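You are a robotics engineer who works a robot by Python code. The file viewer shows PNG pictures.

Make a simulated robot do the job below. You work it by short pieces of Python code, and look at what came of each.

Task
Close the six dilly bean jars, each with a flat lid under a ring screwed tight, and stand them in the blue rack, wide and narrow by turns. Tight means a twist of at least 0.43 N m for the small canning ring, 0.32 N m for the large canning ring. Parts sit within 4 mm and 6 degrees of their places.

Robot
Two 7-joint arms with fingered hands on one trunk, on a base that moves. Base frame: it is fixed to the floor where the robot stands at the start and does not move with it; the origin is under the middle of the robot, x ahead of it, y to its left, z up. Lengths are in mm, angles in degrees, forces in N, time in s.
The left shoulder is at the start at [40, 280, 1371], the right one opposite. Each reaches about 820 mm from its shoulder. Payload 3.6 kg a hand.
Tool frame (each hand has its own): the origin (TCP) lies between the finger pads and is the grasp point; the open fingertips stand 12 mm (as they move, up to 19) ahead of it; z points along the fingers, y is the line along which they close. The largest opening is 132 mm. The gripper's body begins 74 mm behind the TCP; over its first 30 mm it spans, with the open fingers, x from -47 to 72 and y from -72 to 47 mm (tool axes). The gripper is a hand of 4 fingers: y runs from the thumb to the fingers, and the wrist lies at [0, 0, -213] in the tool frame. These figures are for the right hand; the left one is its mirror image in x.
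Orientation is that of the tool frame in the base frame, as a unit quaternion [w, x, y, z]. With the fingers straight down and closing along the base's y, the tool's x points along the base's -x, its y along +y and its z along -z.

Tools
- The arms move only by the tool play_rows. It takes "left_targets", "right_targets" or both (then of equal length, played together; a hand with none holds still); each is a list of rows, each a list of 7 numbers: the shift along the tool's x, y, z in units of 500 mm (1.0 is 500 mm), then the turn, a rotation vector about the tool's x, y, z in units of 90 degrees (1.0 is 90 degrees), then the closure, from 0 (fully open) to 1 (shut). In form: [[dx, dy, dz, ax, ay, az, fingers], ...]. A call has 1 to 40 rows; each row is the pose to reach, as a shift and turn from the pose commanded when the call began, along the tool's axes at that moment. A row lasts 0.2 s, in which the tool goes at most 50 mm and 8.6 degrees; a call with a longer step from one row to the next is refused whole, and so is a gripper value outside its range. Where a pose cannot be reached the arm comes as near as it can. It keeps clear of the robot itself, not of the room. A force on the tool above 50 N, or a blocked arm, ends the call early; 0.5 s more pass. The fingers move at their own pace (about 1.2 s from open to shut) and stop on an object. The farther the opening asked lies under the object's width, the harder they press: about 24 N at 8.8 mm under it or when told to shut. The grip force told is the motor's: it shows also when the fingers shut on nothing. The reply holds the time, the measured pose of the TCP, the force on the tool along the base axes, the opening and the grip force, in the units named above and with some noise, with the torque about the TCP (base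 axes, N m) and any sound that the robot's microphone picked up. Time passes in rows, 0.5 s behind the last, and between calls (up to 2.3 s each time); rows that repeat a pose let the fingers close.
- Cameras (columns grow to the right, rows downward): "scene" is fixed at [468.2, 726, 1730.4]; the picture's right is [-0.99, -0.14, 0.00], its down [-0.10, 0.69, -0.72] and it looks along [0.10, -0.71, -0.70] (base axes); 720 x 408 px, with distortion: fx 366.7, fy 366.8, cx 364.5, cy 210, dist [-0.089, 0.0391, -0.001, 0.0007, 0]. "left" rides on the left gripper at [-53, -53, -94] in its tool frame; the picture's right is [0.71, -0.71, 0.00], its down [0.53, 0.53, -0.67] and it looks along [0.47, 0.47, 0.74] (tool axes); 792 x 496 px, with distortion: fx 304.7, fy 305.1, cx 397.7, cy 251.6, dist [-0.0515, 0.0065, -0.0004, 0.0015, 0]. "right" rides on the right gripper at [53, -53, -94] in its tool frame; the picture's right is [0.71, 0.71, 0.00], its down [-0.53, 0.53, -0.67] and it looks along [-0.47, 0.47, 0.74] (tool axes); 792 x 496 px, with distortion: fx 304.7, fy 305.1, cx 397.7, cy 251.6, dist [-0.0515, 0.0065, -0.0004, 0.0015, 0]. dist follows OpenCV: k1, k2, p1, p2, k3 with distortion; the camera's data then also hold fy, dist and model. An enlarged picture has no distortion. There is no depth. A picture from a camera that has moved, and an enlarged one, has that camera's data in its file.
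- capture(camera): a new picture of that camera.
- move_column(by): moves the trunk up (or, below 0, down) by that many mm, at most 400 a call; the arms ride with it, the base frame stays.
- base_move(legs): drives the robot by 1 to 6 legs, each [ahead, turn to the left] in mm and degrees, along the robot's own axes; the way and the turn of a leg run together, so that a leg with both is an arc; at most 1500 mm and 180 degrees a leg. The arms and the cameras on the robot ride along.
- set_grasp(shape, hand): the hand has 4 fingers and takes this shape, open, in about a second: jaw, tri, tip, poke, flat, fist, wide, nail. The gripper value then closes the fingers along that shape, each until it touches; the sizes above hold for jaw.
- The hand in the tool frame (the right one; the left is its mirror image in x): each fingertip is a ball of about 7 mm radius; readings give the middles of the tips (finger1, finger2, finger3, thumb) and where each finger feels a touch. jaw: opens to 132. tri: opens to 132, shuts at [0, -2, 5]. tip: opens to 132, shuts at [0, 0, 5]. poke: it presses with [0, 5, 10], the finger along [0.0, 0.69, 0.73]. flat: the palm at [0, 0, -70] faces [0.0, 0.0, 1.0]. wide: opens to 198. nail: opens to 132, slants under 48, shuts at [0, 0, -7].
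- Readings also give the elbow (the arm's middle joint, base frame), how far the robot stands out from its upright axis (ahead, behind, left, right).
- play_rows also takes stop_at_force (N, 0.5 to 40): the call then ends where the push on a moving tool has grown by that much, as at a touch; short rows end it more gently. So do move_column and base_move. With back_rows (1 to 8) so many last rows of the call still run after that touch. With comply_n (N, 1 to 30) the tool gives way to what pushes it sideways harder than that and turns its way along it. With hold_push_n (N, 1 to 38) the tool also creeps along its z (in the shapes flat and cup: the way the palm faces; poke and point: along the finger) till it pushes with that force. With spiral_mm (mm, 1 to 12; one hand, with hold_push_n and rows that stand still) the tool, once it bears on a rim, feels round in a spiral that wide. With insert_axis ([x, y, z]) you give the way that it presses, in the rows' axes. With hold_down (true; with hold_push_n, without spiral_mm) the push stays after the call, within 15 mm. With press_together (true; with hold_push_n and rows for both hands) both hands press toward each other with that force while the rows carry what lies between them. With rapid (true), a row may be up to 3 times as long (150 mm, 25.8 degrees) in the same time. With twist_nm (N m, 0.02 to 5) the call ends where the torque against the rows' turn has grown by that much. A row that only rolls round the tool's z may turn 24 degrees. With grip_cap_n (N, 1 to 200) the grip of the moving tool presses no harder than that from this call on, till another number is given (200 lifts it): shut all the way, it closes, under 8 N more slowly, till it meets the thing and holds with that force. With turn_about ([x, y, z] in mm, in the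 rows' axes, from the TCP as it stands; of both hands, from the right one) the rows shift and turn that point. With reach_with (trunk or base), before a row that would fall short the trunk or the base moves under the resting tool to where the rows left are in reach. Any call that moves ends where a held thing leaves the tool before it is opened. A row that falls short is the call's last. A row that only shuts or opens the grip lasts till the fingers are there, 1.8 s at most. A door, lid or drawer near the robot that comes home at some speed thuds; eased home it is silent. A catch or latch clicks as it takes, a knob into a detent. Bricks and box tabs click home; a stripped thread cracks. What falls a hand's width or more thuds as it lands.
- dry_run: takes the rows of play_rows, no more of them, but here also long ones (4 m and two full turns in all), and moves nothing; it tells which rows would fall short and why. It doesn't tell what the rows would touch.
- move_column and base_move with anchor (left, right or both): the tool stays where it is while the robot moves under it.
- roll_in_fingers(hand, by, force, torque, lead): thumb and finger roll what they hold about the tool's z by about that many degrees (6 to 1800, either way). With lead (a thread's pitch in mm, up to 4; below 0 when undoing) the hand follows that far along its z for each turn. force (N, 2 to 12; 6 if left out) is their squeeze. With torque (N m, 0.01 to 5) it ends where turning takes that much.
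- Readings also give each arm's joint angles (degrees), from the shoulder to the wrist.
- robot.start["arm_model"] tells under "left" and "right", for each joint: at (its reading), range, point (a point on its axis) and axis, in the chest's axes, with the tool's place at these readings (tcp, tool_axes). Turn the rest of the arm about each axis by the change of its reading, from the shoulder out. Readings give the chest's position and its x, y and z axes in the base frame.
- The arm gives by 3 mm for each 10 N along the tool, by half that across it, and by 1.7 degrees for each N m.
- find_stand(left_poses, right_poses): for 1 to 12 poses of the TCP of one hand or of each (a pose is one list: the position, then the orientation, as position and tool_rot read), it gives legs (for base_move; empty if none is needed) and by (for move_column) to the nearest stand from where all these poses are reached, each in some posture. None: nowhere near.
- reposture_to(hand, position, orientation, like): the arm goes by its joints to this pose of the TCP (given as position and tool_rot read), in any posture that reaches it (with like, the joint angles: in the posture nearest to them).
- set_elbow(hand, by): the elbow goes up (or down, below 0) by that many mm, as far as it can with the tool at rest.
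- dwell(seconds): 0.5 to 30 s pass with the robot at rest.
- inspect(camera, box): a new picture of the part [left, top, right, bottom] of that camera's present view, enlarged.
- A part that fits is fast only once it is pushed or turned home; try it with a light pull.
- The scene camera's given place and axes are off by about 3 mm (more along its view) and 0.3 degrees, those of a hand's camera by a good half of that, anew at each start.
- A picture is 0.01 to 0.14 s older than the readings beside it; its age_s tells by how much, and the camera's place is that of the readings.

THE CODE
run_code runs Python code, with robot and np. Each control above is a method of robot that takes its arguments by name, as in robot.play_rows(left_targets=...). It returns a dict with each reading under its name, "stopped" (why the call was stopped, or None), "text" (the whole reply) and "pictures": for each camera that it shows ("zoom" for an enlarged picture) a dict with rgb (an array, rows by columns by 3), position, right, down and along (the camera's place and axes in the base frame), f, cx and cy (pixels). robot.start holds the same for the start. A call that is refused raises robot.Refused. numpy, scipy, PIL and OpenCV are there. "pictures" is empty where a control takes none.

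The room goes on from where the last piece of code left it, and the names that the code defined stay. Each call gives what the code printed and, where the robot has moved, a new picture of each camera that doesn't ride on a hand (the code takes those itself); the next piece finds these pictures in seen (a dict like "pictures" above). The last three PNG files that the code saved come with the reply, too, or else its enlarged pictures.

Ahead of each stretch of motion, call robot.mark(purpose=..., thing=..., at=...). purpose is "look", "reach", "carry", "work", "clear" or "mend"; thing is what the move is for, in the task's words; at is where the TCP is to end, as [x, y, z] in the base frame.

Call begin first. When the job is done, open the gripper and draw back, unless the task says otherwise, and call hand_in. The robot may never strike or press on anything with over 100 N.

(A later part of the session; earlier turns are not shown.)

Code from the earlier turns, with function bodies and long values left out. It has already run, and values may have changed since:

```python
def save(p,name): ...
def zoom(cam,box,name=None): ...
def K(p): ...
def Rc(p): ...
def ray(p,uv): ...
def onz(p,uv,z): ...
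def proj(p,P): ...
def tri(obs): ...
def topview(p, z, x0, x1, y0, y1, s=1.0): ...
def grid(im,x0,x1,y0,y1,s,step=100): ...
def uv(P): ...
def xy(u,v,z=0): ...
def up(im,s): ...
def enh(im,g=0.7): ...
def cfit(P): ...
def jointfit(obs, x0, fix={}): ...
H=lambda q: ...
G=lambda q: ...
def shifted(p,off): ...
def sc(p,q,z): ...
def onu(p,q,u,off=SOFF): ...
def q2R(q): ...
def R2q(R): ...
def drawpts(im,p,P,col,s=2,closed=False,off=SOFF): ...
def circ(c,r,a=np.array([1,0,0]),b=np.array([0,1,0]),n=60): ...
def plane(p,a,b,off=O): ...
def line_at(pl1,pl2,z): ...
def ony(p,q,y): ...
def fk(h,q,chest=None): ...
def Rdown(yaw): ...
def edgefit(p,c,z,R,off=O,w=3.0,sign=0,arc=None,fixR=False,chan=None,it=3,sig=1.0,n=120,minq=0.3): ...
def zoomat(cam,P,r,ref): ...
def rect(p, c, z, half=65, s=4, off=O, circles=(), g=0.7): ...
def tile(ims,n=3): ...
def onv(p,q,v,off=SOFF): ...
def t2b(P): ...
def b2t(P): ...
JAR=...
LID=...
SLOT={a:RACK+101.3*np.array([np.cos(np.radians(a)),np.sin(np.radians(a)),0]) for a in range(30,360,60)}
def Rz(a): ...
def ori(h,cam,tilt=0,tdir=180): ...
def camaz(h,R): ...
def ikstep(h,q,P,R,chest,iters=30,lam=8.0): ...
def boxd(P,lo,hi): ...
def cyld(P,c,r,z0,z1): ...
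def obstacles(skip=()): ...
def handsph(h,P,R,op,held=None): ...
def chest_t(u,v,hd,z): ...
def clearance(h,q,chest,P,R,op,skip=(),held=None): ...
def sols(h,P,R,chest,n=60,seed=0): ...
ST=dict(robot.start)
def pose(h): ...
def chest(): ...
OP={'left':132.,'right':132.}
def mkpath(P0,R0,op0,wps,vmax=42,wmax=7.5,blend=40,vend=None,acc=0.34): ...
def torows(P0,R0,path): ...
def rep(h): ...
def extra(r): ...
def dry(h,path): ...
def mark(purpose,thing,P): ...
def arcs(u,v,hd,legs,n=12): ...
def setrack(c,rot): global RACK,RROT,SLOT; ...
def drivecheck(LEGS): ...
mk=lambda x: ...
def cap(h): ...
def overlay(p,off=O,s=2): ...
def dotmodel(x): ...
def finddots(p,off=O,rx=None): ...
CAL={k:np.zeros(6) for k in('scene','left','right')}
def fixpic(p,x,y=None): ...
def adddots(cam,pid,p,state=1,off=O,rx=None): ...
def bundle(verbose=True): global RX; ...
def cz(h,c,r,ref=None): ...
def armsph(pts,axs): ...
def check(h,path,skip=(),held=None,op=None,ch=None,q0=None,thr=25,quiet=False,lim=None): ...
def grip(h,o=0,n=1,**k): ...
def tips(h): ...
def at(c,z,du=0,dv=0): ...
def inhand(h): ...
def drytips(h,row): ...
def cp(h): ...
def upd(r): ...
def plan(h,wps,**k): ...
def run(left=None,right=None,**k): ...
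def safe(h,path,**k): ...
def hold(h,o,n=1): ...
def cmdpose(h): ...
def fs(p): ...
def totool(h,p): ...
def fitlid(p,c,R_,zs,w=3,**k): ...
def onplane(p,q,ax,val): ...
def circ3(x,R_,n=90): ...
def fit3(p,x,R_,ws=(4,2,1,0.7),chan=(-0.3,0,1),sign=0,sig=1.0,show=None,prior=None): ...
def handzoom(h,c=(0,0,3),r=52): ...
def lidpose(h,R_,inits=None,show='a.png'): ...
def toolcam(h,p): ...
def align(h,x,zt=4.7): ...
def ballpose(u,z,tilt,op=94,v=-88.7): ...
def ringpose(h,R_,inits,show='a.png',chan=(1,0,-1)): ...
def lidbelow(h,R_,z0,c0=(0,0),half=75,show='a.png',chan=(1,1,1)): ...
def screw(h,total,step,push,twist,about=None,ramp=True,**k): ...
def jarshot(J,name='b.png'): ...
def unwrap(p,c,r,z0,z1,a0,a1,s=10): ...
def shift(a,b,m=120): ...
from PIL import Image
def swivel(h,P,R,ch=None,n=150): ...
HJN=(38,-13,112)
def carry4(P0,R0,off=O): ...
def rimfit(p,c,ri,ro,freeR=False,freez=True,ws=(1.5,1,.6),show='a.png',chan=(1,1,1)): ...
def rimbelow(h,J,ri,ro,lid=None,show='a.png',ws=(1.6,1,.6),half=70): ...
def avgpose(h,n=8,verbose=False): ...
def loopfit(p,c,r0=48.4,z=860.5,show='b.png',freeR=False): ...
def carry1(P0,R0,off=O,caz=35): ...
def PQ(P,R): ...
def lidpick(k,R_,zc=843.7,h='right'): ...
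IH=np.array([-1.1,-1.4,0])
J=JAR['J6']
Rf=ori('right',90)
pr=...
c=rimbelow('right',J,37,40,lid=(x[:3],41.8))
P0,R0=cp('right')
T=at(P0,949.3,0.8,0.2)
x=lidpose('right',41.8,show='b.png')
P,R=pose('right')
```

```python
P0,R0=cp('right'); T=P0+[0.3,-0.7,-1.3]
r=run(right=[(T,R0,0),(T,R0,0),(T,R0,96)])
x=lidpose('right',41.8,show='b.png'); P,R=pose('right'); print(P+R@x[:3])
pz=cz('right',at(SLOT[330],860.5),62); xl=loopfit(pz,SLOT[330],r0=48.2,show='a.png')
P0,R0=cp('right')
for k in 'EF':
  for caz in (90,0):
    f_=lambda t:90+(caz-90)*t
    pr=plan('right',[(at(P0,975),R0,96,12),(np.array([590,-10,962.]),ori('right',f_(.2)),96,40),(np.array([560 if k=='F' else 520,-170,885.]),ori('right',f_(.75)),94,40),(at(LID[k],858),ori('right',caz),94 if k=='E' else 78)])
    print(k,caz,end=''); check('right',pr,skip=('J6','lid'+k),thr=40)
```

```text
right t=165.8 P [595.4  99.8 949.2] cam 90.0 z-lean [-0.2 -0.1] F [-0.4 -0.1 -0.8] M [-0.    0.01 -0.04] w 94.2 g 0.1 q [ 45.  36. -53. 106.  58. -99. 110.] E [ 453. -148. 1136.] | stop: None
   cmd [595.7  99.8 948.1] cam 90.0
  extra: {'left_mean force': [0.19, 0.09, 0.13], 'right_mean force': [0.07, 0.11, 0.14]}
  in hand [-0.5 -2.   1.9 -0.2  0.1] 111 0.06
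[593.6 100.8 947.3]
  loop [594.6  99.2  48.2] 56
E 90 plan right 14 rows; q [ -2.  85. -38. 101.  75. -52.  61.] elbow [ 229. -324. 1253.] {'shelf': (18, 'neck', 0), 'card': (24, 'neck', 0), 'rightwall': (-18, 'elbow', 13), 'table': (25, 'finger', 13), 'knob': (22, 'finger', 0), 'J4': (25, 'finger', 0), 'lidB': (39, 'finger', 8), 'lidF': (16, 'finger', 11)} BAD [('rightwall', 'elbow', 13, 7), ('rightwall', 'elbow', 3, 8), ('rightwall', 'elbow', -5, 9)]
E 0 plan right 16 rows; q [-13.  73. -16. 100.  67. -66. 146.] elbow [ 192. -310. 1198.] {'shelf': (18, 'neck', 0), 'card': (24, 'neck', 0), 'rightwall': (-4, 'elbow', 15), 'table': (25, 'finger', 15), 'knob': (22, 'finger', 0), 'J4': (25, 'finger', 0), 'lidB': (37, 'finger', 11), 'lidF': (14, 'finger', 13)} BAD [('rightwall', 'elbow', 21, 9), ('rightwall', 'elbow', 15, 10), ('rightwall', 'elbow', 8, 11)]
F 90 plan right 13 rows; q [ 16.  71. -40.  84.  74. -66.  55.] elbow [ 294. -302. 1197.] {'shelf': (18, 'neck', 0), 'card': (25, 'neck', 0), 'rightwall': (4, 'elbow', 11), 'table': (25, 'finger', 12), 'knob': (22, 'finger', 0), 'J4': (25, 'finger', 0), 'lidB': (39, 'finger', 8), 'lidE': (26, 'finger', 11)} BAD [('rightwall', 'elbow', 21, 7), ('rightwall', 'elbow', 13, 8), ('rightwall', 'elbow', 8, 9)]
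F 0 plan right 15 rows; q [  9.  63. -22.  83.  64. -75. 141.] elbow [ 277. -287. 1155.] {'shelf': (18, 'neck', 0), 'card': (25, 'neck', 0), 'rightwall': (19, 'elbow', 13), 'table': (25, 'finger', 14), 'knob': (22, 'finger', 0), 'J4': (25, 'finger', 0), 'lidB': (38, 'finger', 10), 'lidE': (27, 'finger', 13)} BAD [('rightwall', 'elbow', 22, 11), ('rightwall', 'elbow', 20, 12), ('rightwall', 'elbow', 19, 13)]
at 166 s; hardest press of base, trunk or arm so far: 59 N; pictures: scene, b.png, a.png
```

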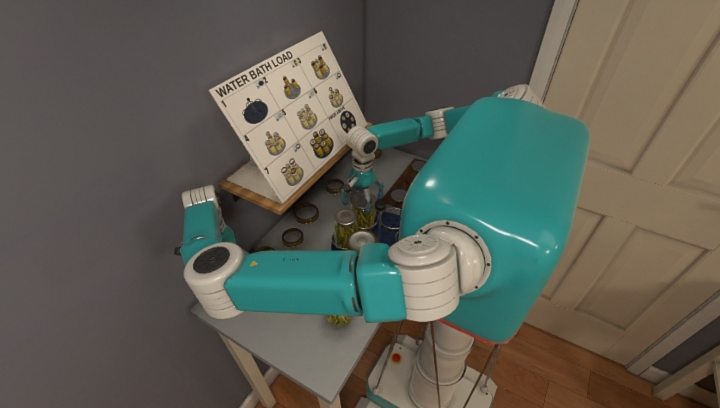

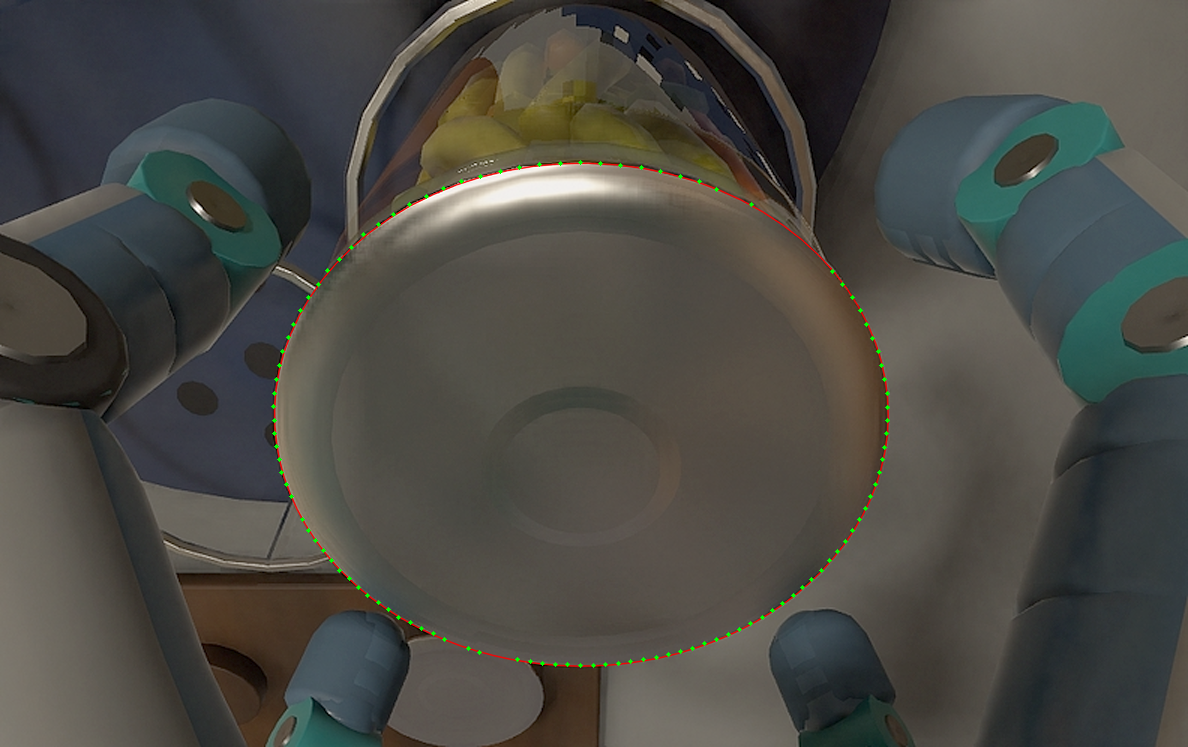

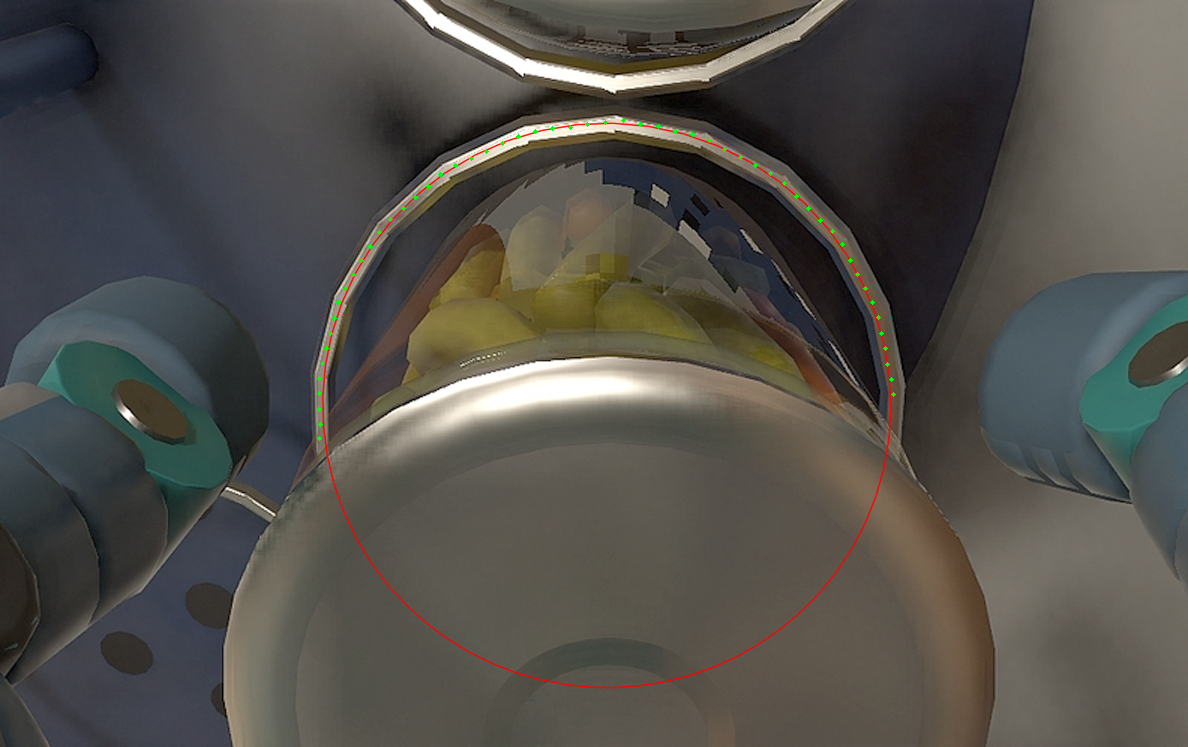

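```python
JAR['J6']=np.array([593.3,100.6,947.3])
for k,caz in (('J3',135),('J5',135)):
    print(k); swivel('right',at(JAR[k],JAR[k][2]+4),ori('right',caz),chest(),60)
P0,R0=cp('right')
for k,caz in (('J3',135),('J5',135),('J5',180)):
    pr=plan('right',[(at(P0,985),R0,96,12),(np.array([590,250,985.]),ori('right',110),96,40),(at(JAR[k],975),ori('right',caz),90,10),(at(JAR[k],JAR[k][2]+4),ori('right',caz),90)])
    check('right',pr,skip=('J6',k),thr=40); print(robot.dry_run(right_targets=torows(P0,R0,pr))['text'][:330])
```

```text
J3
   [ 452.  165. 1172.] [ 65. -22. -46.  43.  37. -93.  63.] {}
   [ 482.  155. 1215.] [  78.  -15.  -73.   43. -110.   82. -109.] {}
   [ 490.  161. 1250.] [ 87. -14. -91.  43.  92. -72.  73.] {}
   [ 466.  204. 1312.] [ 107.  -21. -130.   43.  -32.   54. -119.] {}
J5
   [ 411.  155. 1113.] [  49.  -23.  -58.   67.   32. -104.   79.] {}
   [ 438.  147. 1134.] [ 57. -19. -65.  67.  44. -99.  86.] {}
   [ 482.  147. 1202.] [  75.  -14.  -82.   68. -110.   83.  -84.] {}
   [ 490.  157. 1243.] [ 86. -14. -91.  68. -97.  73. -82.] {}
   [ 478.  189. 1313.] [ 104.  -16. -107.   68.  -71.   55.  -84.] {}
   [ 442.  226. 1355.] [ 119.  -22. -121.   67.  -43.   42.  -95.] {}
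 plan right 11 rows; q [ 73. -17. -65.  43.  60. -86.  70.] elbow [ 475.  156. 1200.] {'shelf': (17, 'neck', 10), 'card': (25, 'neck', 0), 'knob': (21, 'finger', 1), 'J2': (20, 'finger', 5), 'J4': (13, 'finger', 5), 'J5': (17, 'finger', 10)} ok []
right hand would fall short: row 9, 10, 11 (row 9: the arm would meet the robot's body; short by 10.0 mm and 1.0 degrees; no clear posture reaches the last pose from here; it does with the tool turned by [14.0, -6.0, 0.0] degrees about the base axes; with reach_with the robot looks for a place from which the rows are in reach)
r
 plan right 13 rows; q [ 65. -16. -72.  68.  56. -92.  91.] elbow [ 461.  144. 1161.] {'shelf': (18, 'neck', 0), 'card': (24, 'neck', 0), 'knob': (22, 'finger', 1), 'J2': (16, 'finger', 7), 'J3': (17, 'finger', 9), 'J4': (14, 'finger', 5)} ok []
right hand would fall short: row 11, 12, 13 (row 11: the arm would meet the robot's body; short by 37.0 mm and 4.0 degrees; the last pose is in reach with the trunk moved by -350.0 mm; with reach_with the robot looks for a place from which the rows are in reach)
right fingertips at the last pose, as now bent (base frame): [[626.
 plan right 17 rows; q [ 70. -15. -76.  68.  62. -88.  48.] elbow [ 471.  144. 1179.] {'shelf': (18, 'neck', 0), 'card': (25, 'neck', 0), 'knob': (22, 'finger', 1), 'J2': (16, 'finger', 9), 'J3': (16, 'finger', 11), 'J4': (14, 'finger', 5)} ok []
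right hand would fall short: row 14, 15, 16, 17 (row 14: the arm would meet the robot's body; short by 11.0 mm and 4.0 degrees; the last pose is in reach with the trunk moved by -500.0 mm; with reach_with the robot looks for a place from which the rows are in reach)
right fingertips at the last pose, as now bent (base frame): [[
at 166 s; hardest press of base, trunk or arm so far: 59 N; pictures: scene
```

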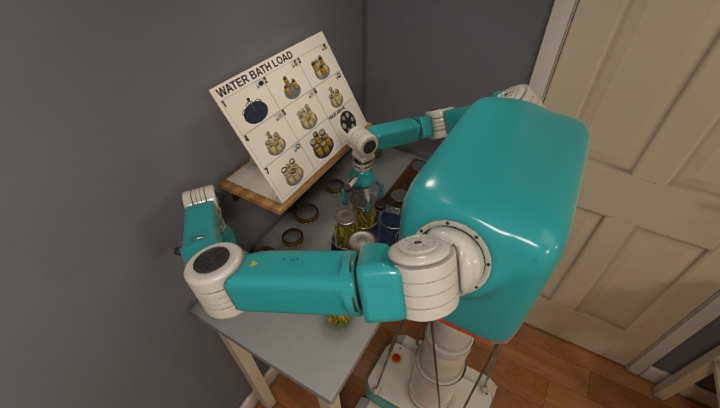

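```python
def basepose():
    x,y,hd=ST['robot x, y, heading']; p=b2t(np.array([x,y,0.])); return p[0],p[1],hd+21.7
print(basepose())
def emu(P,stand,mirror=False,dz=0):
    """where a table point seen from another stand (u,v,hd) lies for the present stand"""
    u,v,hd=basepose(); rel=Rz(-stand[2])@(np.array(P,float)-[stand[0],stand[1],0])
    if mirror: rel=rel*[1,-1,1]
    return Rz(hd)@rel+[u,v,dz]
def tryreach(h,pts,caz):
    P0,R0=cp(h); path=mkpath(P0,R0,OP[h],[(p_,ori(h,c_),OP[h],30) for p_,c_ in zip(pts,caz)],vmax=50,wmax=9,acc=5)
    t=robot.dry_run(**{h+'_targets':torows(P0,R0,path)})['text']; return t.split('\n')[0][:150]+' /%d'%len(path)
P0=cp('right')[0]
for st in ((146,267,-10),(126,269,-12),(126,270,-16),(106,272,-12),(106,274,-18)):
    for s_ in (270,210,150):
        T=emu(SLOT[s_],st,True); print(st,s_,T[:2].round(0),tryreach('right',[at(P0,1100),at(T,1100),at(T,935)],[90,120,120]))
```

```text
(np.float64(195.79650154417143), np.float64(261.744264470233), -1.0)
(146, 267, -10) 270 [590. 406.] right hand would fall short: row 10, 11, 12, 13 (row 10: the arm would meet the robot's body; short by 8.0 mm and 1.0 degrees; no clear posture reache /13
(146, 267, -10) 210 [496. 371.] every row is in reach /12
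(146, 267, -10) 150 [478. 271.] every row is in reach /11
(126, 269, -12) 270 [615. 389.] right hand would fall short: row 11, 12 (row 11: the arm would meet the robot's body; short by 37.0 mm and 0.0 degrees; the last pose is in reach with /12
(126, 269, -12) 210 [519. 358.] every row is in reach /12
(126, 269, -12) 150 [499. 259.] every row is in reach /10
(126, 270, -16) 270 [623. 361.] every row is in reach /12
(126, 270, -16) 210 [525. 336.] every row is in reach /11
(126, 270, -16) 150 [498. 238.] every row is in reach /10
(106, 272, -12) 270 [635. 388.] right hand would fall short: row 10, 11, 12 (row 10: the arm would meet the robot's body; short by 40.0 mm and 0.0 degrees; the last pose is in reach  /12
(106, 272, -12) 210 [539. 356.] every row is in reach /12
(106, 272, -12) 150 [519. 257.] every row is in reach /10
(106, 274, -18) 270 [647. 343.] every row is in reach /12
(106, 274, -18) 210 [548. 321.] every row is in reach /11
(106, 274, -18) 150 [517. 225.] every row is in reach /10
at 166 s; hardest press of base, trunk or arm so far: 59 N; pictures: scene
```

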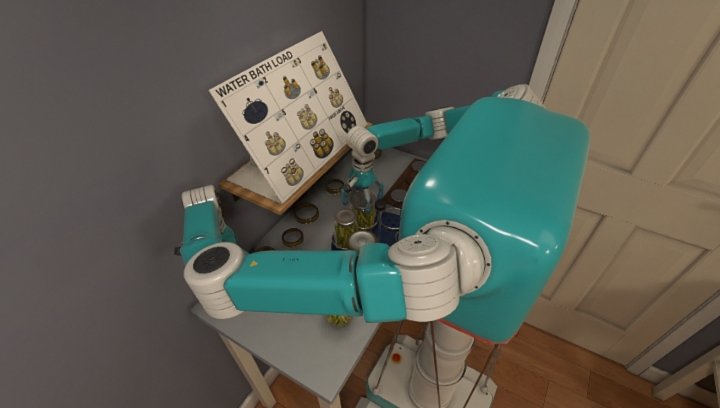

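```python
for st in ((142,272,-20),(142,272,-17),(160,268,-20)):
    for s_ in (270,210):
        T=emu(SLOT[s_]+[0,-14,0],st,True); print(st,s_,T[:2].round(0),tryreach('right',[at(P0,1100),at(T,1100),at(T,935)],[90,120,120]))
chC=chest_t(146,276,-20,1300)
for nm,P_,caz in (('E',at(LID['E'],846),90),('B',at(LID['B'],846),90)):
    print(nm); swivel('right',P_,ori('right',caz),chC,50)
print('S270 left'); swivel('left',at(SLOT[270],939),ori('left',35),chC,40)
print('J5 left'); swivel('left',at(JAR['J5'],923),ori('left',35),chC,40)
```

```text
(142, 272, -20) 270 [620. 351.] every row is in reach /12
(142, 272, -20) 210 [520. 333.] every row is in reach /11
(142, 272, -17) 270 [615. 373.] every row is in reach /12
(142, 272, -17) 210 [516. 350.] every row is in reach /12
(160, 268, -20) 270 [602. 354.] every row is in reach /12
(160, 268, -20) 210 [502. 336.] every row is in reach /12
E
   [ 245.  -86. 1055.] [ 33.   5.  36.  67. -12. -96.  -1.] {}
   [ 175. -212. 1097.] [ 29.  37. -20.  66.  44. -87.  33.] {}
   [ 361.  -38. 1170.] [ 68.  -6. 111.  67. -69. -70. -31.] {}
   [ 192. -266. 1186.] [ 45.  54. -65.  67.  76. -65.  46.] {'rightwall': (29, 'wrist')}
   [ 211. -271. 1219.] [ 54.  56. -84.  67.  88. -56.  47.] {'rightwall': (29, 'wrist')}
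   [ 237. -266. 1252.] [  65.   56. -105.   67.  102.  -47.   46.] {'rightwall': (29, 'wrist')}
B
   [ 256.  -79. 1060.] [ 34.   8. -15.  66.  17. -95.  45.] {}
   [ 265. -145. 1100.] [  42.   23.  -43.   66. -136.   86. -119.] {}
   [ 298. -182. 1173.] [  57.   32.  -76.   67. -109.   69. -108.] {}
   [ 317. -182. 1209.] [  66.   33.  -92.   67.  -97.   59. -105.] {}
   [ 339. -170. 1243.] [  74.   31. -109.   67.  -83.   50. -105.] {}
S270 left
   [ 444.  332. 1132.] [  55.  -12.  -45.   58. -147.   99.   71.] {}
   [ 496.  337. 1193.] [  71.   -3.  -72.   59. -114.   84.   83.] {}
   [ 455.  265. 1340.] [ 109.  -11. -133.   58.  -33.   45.   71.] {}
J5 left
   [ 430.  717. 1109.] [  16.   52.  -43.  134. -132.   99.   74.] {}
at 166 s; hardest press of base, trunk or arm so far: 59 N; pictures: scene
```

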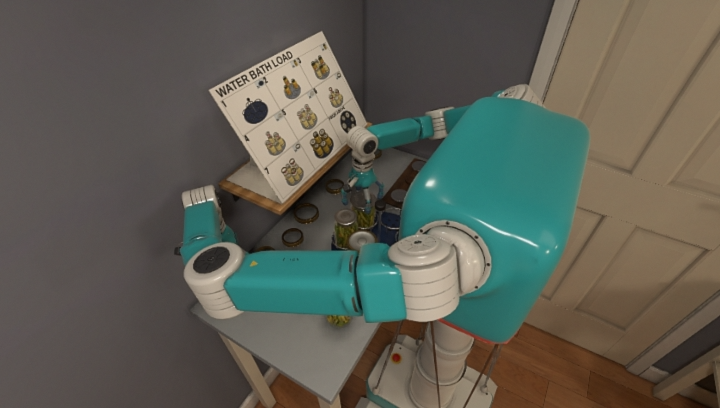

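```python
P0,R0=cp('right')
pr=plan('right',[(at(P0,976),R0,96,12),(np.array([590,-15,965.]),R0,94)])
safe('right',pr,skip=('J6',),thr=40)
mark('clear','large flat lid',pr[-1][0])
r=run(right=pr)
# clearance of the right arm riding along with the base
u0,v0,h0=basepose(); c0=chest()[0]; worst={}
for u,v,hd in arcs(u0,v0,h0,[[-60,-17]],10):
    chh=(np.array([u,v,0])+Rz(hd-h0)@(c0-[u0,v0,0]),Rz(hd)); T,Rt,_,_=fk('right',ST['right_joint angles'],chh); c,pts=clearance('right',ST['right_joint angles'],chh,T,Rt,94)
    for k,(d,nm) in c.items():
        if k not in worst or d<worst[k][0]: worst[k]=(round(d),nm)
print(u,v,hd,T,pts[3],{k:v for k,v in worst.items() if v[0]<70})
print(check('left',hold('left',86),ch=chh,thr=60))
```

```text
plan right 6 rows; q [ 37.  53. -45. 112.  64. -95.  99.] elbow [ 401. -234. 1164.] {'shelf': (17, 'neck', 0), 'card': (24, 'neck', 0), 'knob': (22, 'finger', 0), 'J4': (25, 'finger', 0)} ok []
right t=167.3 P [587.7 -15.7 965. ] cam 90.0 z-lean [-0.3 -0. ] F [-1.  -0.4 -0.4] M [0.04 0.01 0.01] w 95.3 g 0.1 q [ 37.  53. -44. 112.  64. -96. 100.] E [ 402. -233. 1160.] | stop: None
   cmd [589.9 -15.1 965. ] cam 90.0
136.83403166724455 271.61119801732264 -17.999999999999996 [ 431.2 -108.1  967.3] [ 186.7 -261.9 1162. ] {'shelf': (40, 'neck'), 'card': (47, 'neck'), 'rightwall': (44, 'elbow'), 'J6': (42, 'finger')}
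 plan left 1 rows; q [ 61.  62. -72.  73. -92.  74.  62.] elbow [ 538.  676. 1266.] {'backwall': (36, 'finger', 0), 'J1': (15, 'finger', 0)} ok []
[ 61.3  62.  -72.   73.4 -92.5  74.4  62.4]
at 167 s; hardest press of base, trunk or arm so far: 59 N; pictures: scene
```

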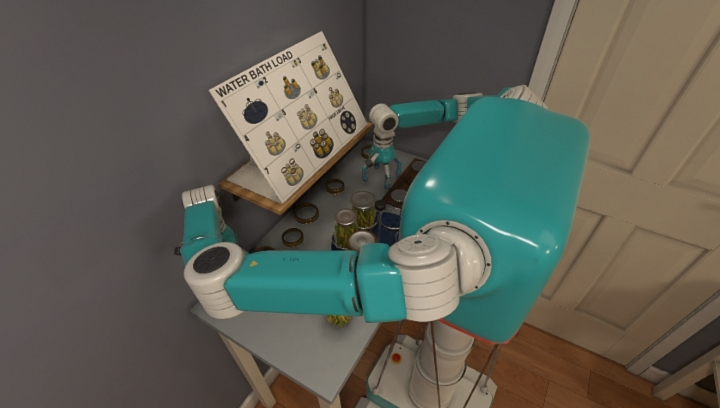

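```python
mark('reach','narrow dilly bean jar',at(JAR['J1'],933))
r=upd(robot.base_move(legs=[[-60,-17]],anchor='left')); rep('left'); rep('right'); extra(r); print(basepose(),chest()[0],cp('left')[0],cp('right')[0])
pz=cz('left',JAR['J1'],44); x1=rimfit(pz,JAR['J1'],29,32,freez=True,ws=(2.5,1.5,1,.6),show='b.png')
p=cap('right'); Image.fromarray(overlay(fixpic(p,CAL['right']))).save('a.png')
```

```text
left t=171.0 P [764.5 512.8 975. ] cam 65.9 z-lean [0.2 0.1] F [ 0.3 -0.4 -0.3] M [-0.01  0.01 -0.01] w 86.3 g 0.0 q [ 62.  61. -72.  75. -93.  75.  65.] E [ 542.  683. 1267.] | stop: None
right t=171.0 P [ 425.3 -108.1  963.9] cam 72.9 z-lean [-0.2  0.1] F [-0.1  0.6 -0.4] M [0.   0.02 0.01] w 95.3 g 0.0 q [ 37.  56. -44. 112.  65. -94.  98.] E [ 176. -253. 1168.] | stop: None
(np.float64(139.75515015614525), np.float64(294.11735413748255), -18.2) [ 143.4  293.9 1298.3] [763.4 512.5 974.9] [ 424.9 -107.5  964. ]
  rim [767.1 515.9 947.2  29.   32. ] 180
at 171 s; hardest press of base, trunk or arm so far: 59 N; pictures: scene, b.png, a.png
```

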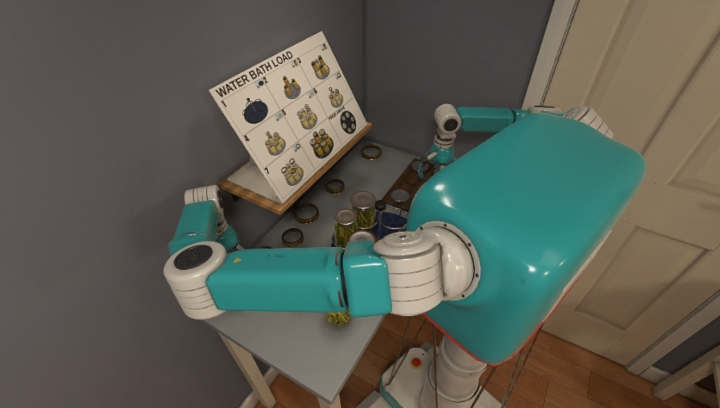

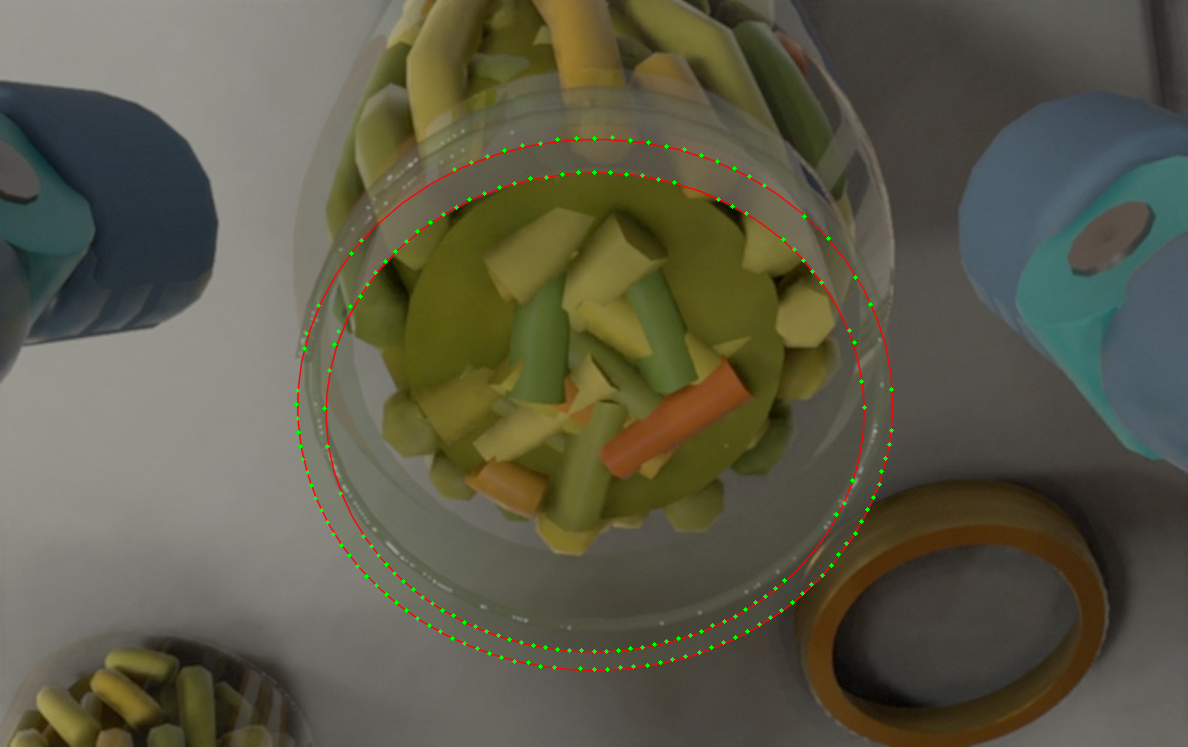

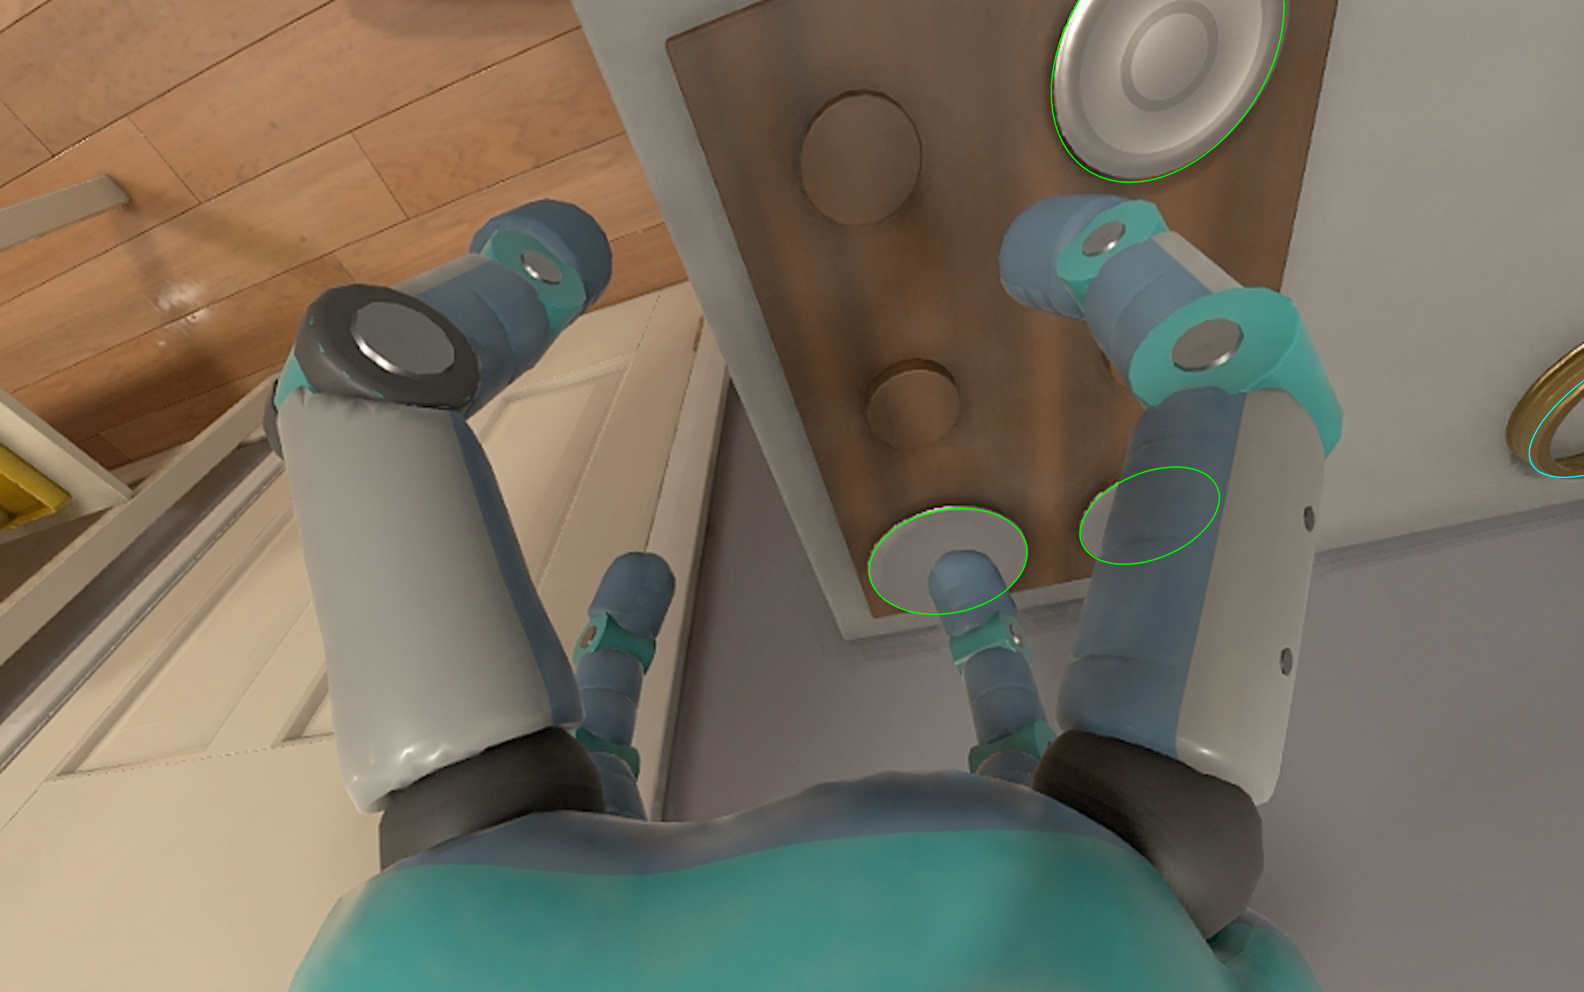

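```python
P0,R0=cp('right')
pr=plan('right',[(np.array([447,-250,895.]),ori('right',86),94,40),(at(LID['E'],858),ori('right',90),94)],vmax=36)
safe('right',pr,thr=50,lim={'lidE':3})
mark('reach','large flat lid',at(LID['E'],844))
r=run(right=pr)
xE=lidpose('right',41.8,inits=([0,0,17,0,0],[1,1,18,0,0],[-1,-1,16,0,0])); P,R=pose('right'); print(P+R@xE[:3])
JAR['J1']=np.array([766.8,515.8,947.2])
P0,R0=cp('left'); G1=at(JAR['J1'],933); pl=plan('left',[(at(G1,962),R0,84,10),(G1,R0,84)],vmax=20)
q=check('left',pl,skip=('J1',),thr=40); S=SLOT[270]
pc=carry1(G1,R0)
q2=check('left',pc,skip=('J1','table'),held=HJN,op=63,q0=q,thr=40)
check('left',[(at(S,939),ori('left',35),78)],skip=('J1','table'),q0=q2,thr=40)
print(robot.dry_run(left_targets=torows(P0,R0,list(pl)+list(pc)+[(at(SLOT[270],z),ori('left',35),0) for z in (975,955,939)]))['text'])
```

```text
plan right 9 rows; q [ 37.  54. -47.  68.  68. -74.  42.] elbow [ 180. -247. 1163.] {'rightwall': (29, 'finger', 8), 'table': (25, 'finger', 8), 'lidE': (10, 'finger', 8), 'lidF': (32, 'finger', 8)} ok []
right t=173.2 P [ 452.4 -289.   858.7] cam 89.9 z-lean [-0.1 -0.1] F [-0.  -0.5  0.3] M [-0.01  0.02 -0.02] w 95.3 g 0.1 q [ 36.  54. -46.  68.  67. -74.  42.] E [ 176. -247. 1164.] | stop: None
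   cmd [ 451.6 -289.6  858. ] cam 90.0
  in hand [ 0.4 -0.8 17.9 -0.1  0.1] 118 0.06
[ 452.1 -288.2  840.8]
 plan left 5 rows; q [ 59.  57. -73.  69. -95.  71.  63.] elbow [ 544.  674. 1242.] {'backwall': (36, 'finger', 4)} ok []
 plan left 26 rows; q [ 85.  -4. -80.  54. -96.  80.  83.] elbow [ 491.  335. 1258.] {'knob': (14, 'held', 19), 'rack': (8, 'held', 25), 'J3': (27, 'held', 7), 'J6': (20, 'held', 25)} ok []
 plan left 1 rows; q [ 81.  -9. -84.  47. -98.  75.  79.] elbow [ 474.  328. 1228.] {'knob': (26, 'finger', 0), 'J6': (19, 'finger', 0)} ok []
left hand would fall short: row 33, 34 (row 33: the arm would meet the robot's body; short by 11.0 mm and 0.0 degrees; the last pose is in reach with the trunk moved by -50.0 mm; with reach_with the robot looks for a place from which the rows are in reach)
left fingertips at the last pose, as now bent (base frame): [[515.0, -98.0, 934.0], [446.0, -114.0, 934.0], [462.0, -183.0, 934.0], [532.0, -167.0, 934.0]]
at 173 s; hardest press of base, trunk or arm so far: 59 N; pictures: scene, a.png
```

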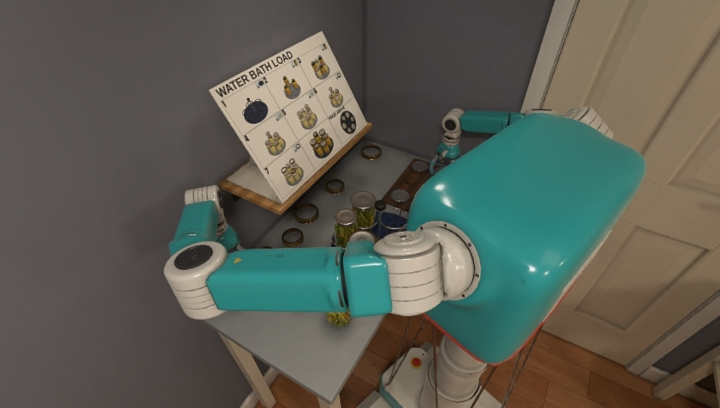

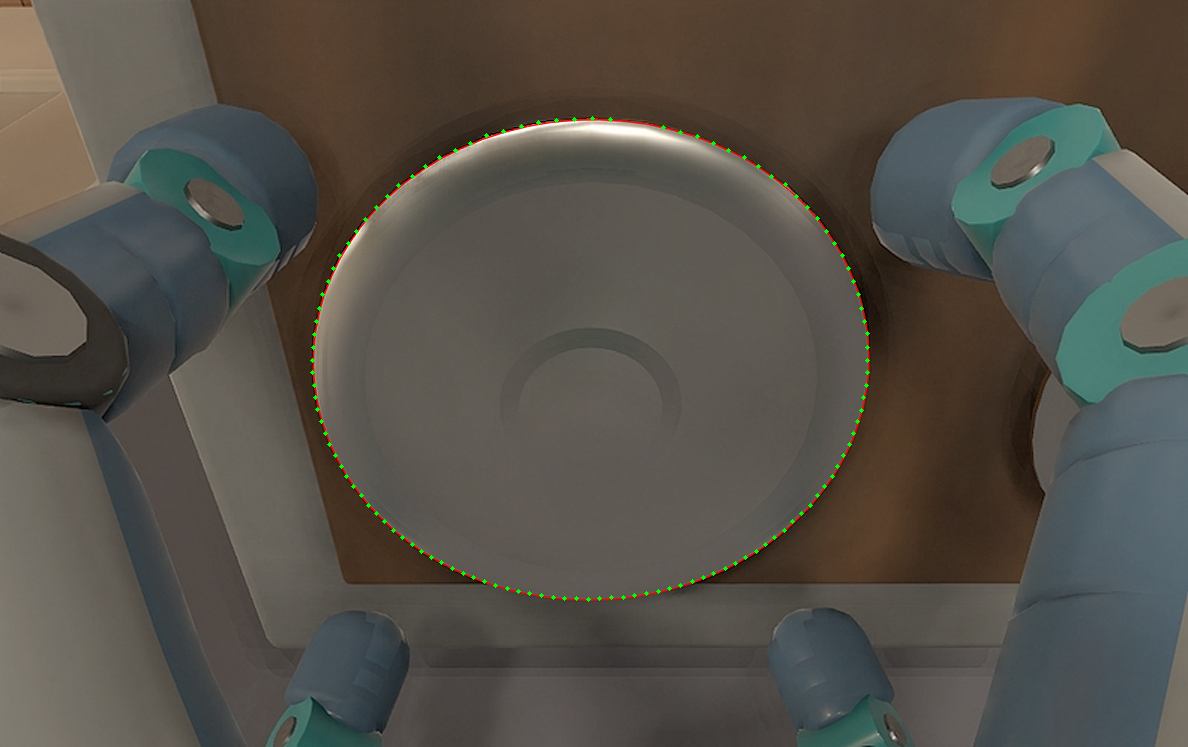

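```python
P0,R0=cp('left')
for dz in (30,42,55,70,90):
    for dv in (0,-10):
        pth=[(P+[0,0,dz],R,o) for P,R,o in list(pl)+list(carry1(G1,R0,np.array([0,dv,0])))+[(at(SLOT[270],z,0,dv),ori('left',35),0) for z in (975,955,937)]]
        print(dz,dv,robot.dry_run(left_targets=torows(P0,R0,pth))['text'].split('\n')[0][:130])
```

```text
30 0 every row is in reach
30 -10 left hand would fall short: row 30, 31, 32, 33, 34 (row 30: the arm would meet the robot's body; short by 14.0 mm and 0.0 degrees;
42 0 every row is in reach
42 -10 left hand would fall short: row 30, 31, 32, 33, 34 (row 30: the arm would meet the robot's body; short by 6.0 mm and 0.0 degrees; 
55 0 every row is in reach
55 -10 left hand would fall short: row 27, 32, 33, 34 (row 27: the arm would meet the robot's body; short by 5.0 mm and 0.0 degrees; the 
70 0 every row is in reach
70 -10 left hand would fall short: row 27, 33, 34 (row 27: the arm would meet the robot's body; short by 12.0 mm and 0.0 degrees; the las
90 0 every row is in reach
90 -10 left hand would fall short: row 27, 34 (row 27: the arm would meet the robot's body; short by 25.0 mm and 1.0 degrees; the last po
at 173 s; hardest press of base, trunk or arm so far: 59 N; pictures: scene
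```

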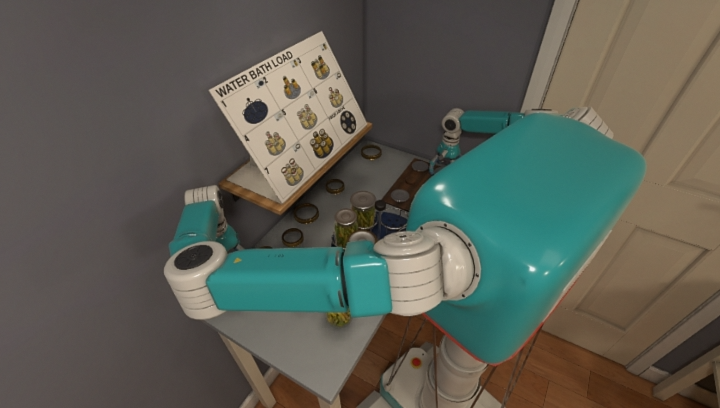

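```python
mark('reach','narrow dilly bean jar',G1)
r=upd(robot.move_column(by=-40,anchor='right')); rep('left'); rep('right'); extra(r); print(chest()[0],cp('left')[0],cp('right')[0])
P0,R0=cp('left')
if not r['stopped']:
    run(left=[(G1,R0,84)]); r=grip('left',grip_cap_n=200)
```

```text
left t=174.4 P [762.7 511.8 935.5] cam 65.9 z-lean [0.2 0.1] F [0.4 0.1 0.8] M [-0.01 -0.01  0.02] w 86.3 g 0.1 q [ 58.  60. -65.  75. -97.  78.  65.] E [ 539.  689. 1211.] | stop: None
right t=174.4 P [ 451.6 -290.4  859.8] cam 89.7 z-lean [-0.1 -0.2] F [ 0.1 -0.4 -0.6] M [-0.03  0.04  0.  ] w 95.3 g 0.2 q [ 38.  58. -46.  75.  70. -78.  45.] E [ 170. -262. 1145.] | stop: None
[ 142.6  292.3 1260.5] [763.4 512.5 934.9] [ 451.6 -290.   858.9]
left t=175.1 P [767.3 514.3 932.6] cam 65.9 z-lean [0. 0.] F [-0.4 -0.7  0.2] M [-0.03  0.02 -0.01] w 83.7 g 0.0 q [ 58.  59. -65.  73. -97.  78.  64.] E [ 540.  684. 1213.] | stop: None
   cmd [766.7 515.7 932.9] cam 65.9
left t=176.6 P [766.8 514.4 932.1] cam 65.9 z-lean [0.2 0.1] F [-1.2 -2.   2.1] M [0.   0.02 0.07] w 57.6 g 23.4 q [ 58.  59. -65.  73. -97.  78.  64.] E [ 540.  684. 1213.] | stop: None
  extra: {'left_mean force': [-0.24, -0.09, 0.42], 'left_touch': [[-32.7, 0.0, 5.8], [0.3, 32.6, 7.1], [32.2, -0.3, 5.5], [-0.4, -30.2, 5.8]], 'right_mean force': [-0.12, 0.06, 0.04]}
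  tips [[-34.9, 0.0, 5.0], [0.9, 36.4, 5.4], [35.9, -0.3, 5.1], [-0.8, -34.5, 5.2]] centre [0.5 0.9] R-7 28.4 world [766.2 513.6 932.1]
at 177 s; hardest press of base, trunk or arm so far: 59 N; pictures: scene
```

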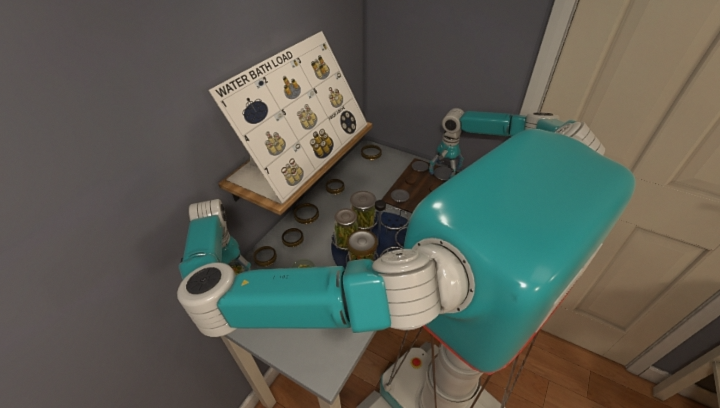

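```python
P0,R0=cp('left'); ih=inhand('left'); S=SLOT[270]; off=-ori('left',35)@ih*0.6
pc=mkpath(P0,R0,0,[(at(P0,975,-4,0),R0,0,20),(np.array([690,530,1065.]),ori('left',62),0,40),(np.array([575,490,1095.]),ori('left',60),0,50),(np.array([520,300,1138.]),ori('left',55),0,50),(np.array([508,135,1143.]),ori('left',42),0,30),(at(S,1128)+off,ori('left',35),0,30),(at(S,1060)+off,ori('left',35),0,10),(at(S,993)+off,ori('left',35),0)],vmax=38,acc=0.25)
safe('left',pc,skip=('J1','table'),held=HJN,op=63,thr=40,lim={'rack':5})
print(robot.dry_run(left_targets=torows(P0,R0,list(pc)+[(at(S,z)+off,ori('left',35),0) for z in (975,955,938)]))['text'].split('\n')[0])
mark('carry','narrow dilly bean jar',at(S,939))
r=run(left=pc); C=tips('left')
pz=cz('left',at(C,C[2]+13),44); xr=rimfit(pz,at(C,C[2]+13.5),29,32,ws=(2,1.5,1,.6))
pz=cz('left',at(S,860.5),62); xl=loopfit(pz,S,r0=48.2); print(xr[:2]-xl[:2],S)
```

```text
plan left 26 rows; q [ 88.  -2. -76.  58. -96.  85.  84.] elbow [ 498.  338. 1236.] {'knob': (16, 'held', 19), 'rack': (9, 'held', 25), 'J3': (27, 'held', 7), 'J6': (19, 'held', 22)} ok []
every row is in reach
left t=182.3 P [506.4  49.9 992.3] cam 35.0 z-lean [0. 0.] F [ 0.5 -0.4 -6.9] M [-0.03 -0.01 -0.02] w 56.9 g 23.7 q [ 89.  -2. -77.  59. -94.  84.  85.] E [ 499.  338. 1240.] | stop: None
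   cmd [506.4  50.6 993. ] cam 35.0
  extra: {'left_touch': [[-30.8, 0.3, 4.9], [-0.4, 33.5, 6.0], [31.7, -0.3, 5.8], [0.1, -30.3, 5.2]]}
  tips [[-34.2, 0.2, 5.3], [0.1, 35.7, 4.9], [34.6, -0.5, 5.5], [0.5, -33.0, 4.5]] centre [0.2 1.3] R-7 27.4 world [505.   49.9 992.3]
  rim [ 504.6   50.2 1006.    29.    32. ] 62
  loop [505.1  48.2  48.2] 65
[-0.5  2. ] [505.8  50.4 826.5]
at 182 s; hardest press of base, trunk or arm so far: 59 N; pictures: scene, a.png, b.png
```

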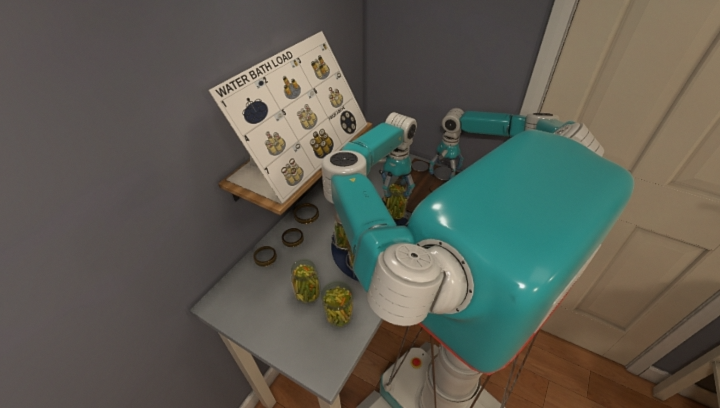

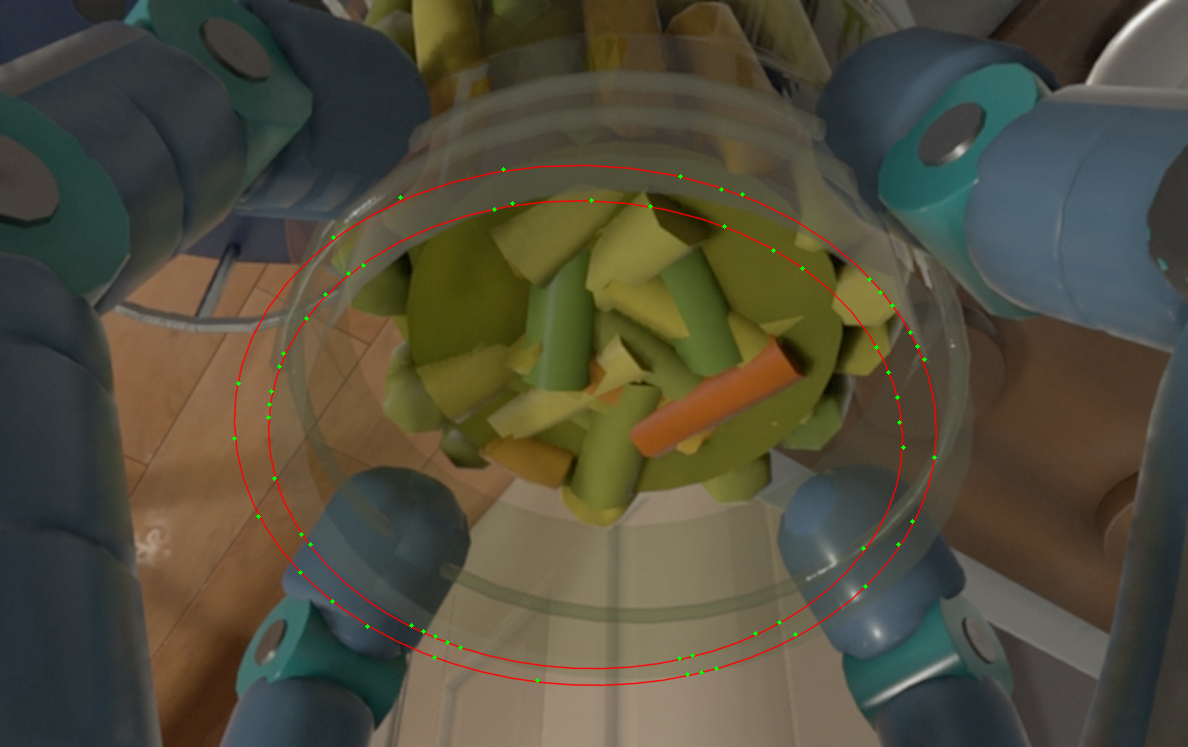

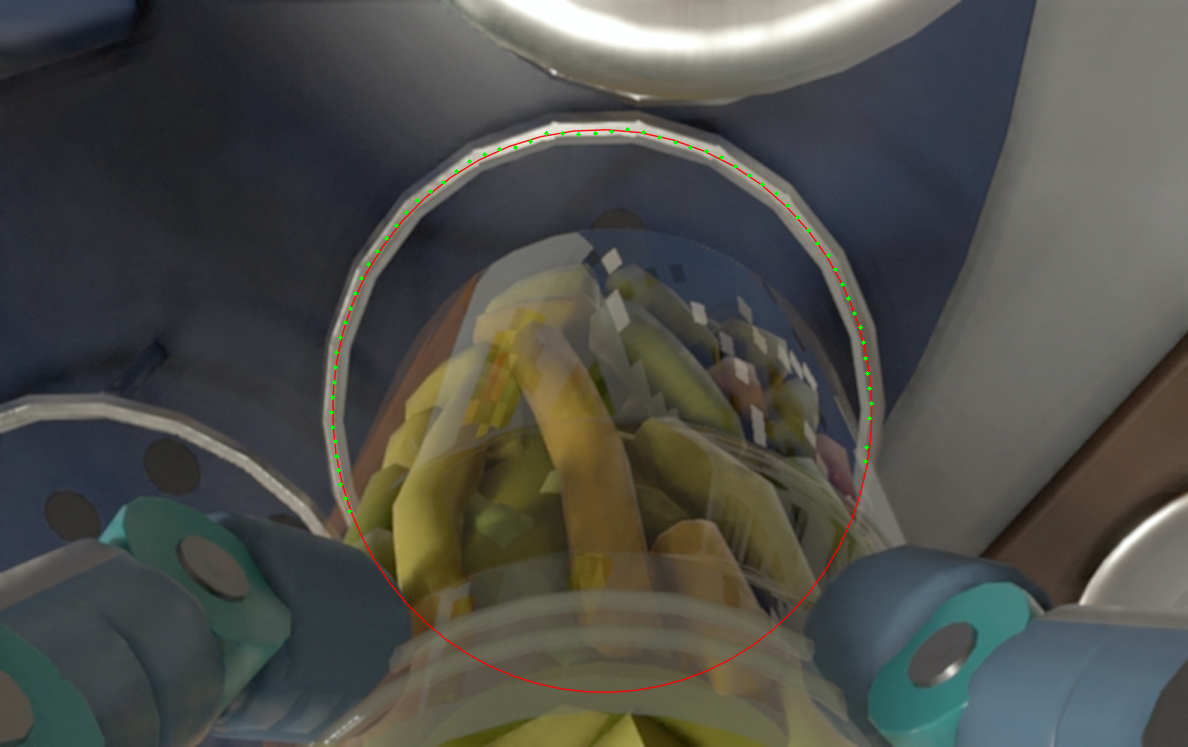

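```python
pz=cz('left',at(C,C[2]+13),44); xr=rimfit(pz,[506.4,47.6,1005],29,32,ws=(1.5,1,.6)); print(xr[:2]-xl[:2])
P0,R0=cp('left'); T=at(P0,938.5,0.2,0)
if np.linalg.norm(xr[:2]-xl[:2])<2.5:
    pl=plan('left',[(at(T,975),R0,0,10),(T,R0,0)],vmax=16,acc=0.22)
    safe('left',pl,skip=('J1','table','rack'),held=HJN,op=63)
    r=run(left=pl); C=tips('left'); print(C-S)
```

```text
rim [ 507.    47.9 1005.7   29.    32. ] 164
[ 1.9 -0.3]
 plan left 7 rows; q [ 84.  -5. -81.  54. -97.  79.  83.] elbow [ 491.  334. 1209.] {'J6': (19, 'held', 6)} ok []
left t=184.2 P [507.5  50.2 941.2] cam 35.0 z-lean [0. 0.] F [ 1.2 -1.2  2.3] M [0.11 0.07 0.02] w 56.9 g 24.4 q [ 84.  -4. -80.  54. -97.  80.  83.] E [ 491.  334. 1211.] | stop: None
   cmd [506.6  50.5 938.1] cam 35.0
  extra: {'left_touch': [[-30.9, -0.2, 6.0], [-0.3, 32.9, 6.1], [32.1, -0.4, 5.6], [0.5, -29.1, 5.4]]}
  tips [[-34.2, 0.2, 5.3], [0.1, 35.7, 4.9], [34.6, -0.5, 5.5], [0.5, -33.0, 4.5]] centre [0.2 1.3] R-7 27.4 world [506.1  50.2 941.2]
[  0.3  -0.2 114.7]
at 184 s; hardest press of base, trunk or arm so far: 59 N; pictures: scene, a.png
```

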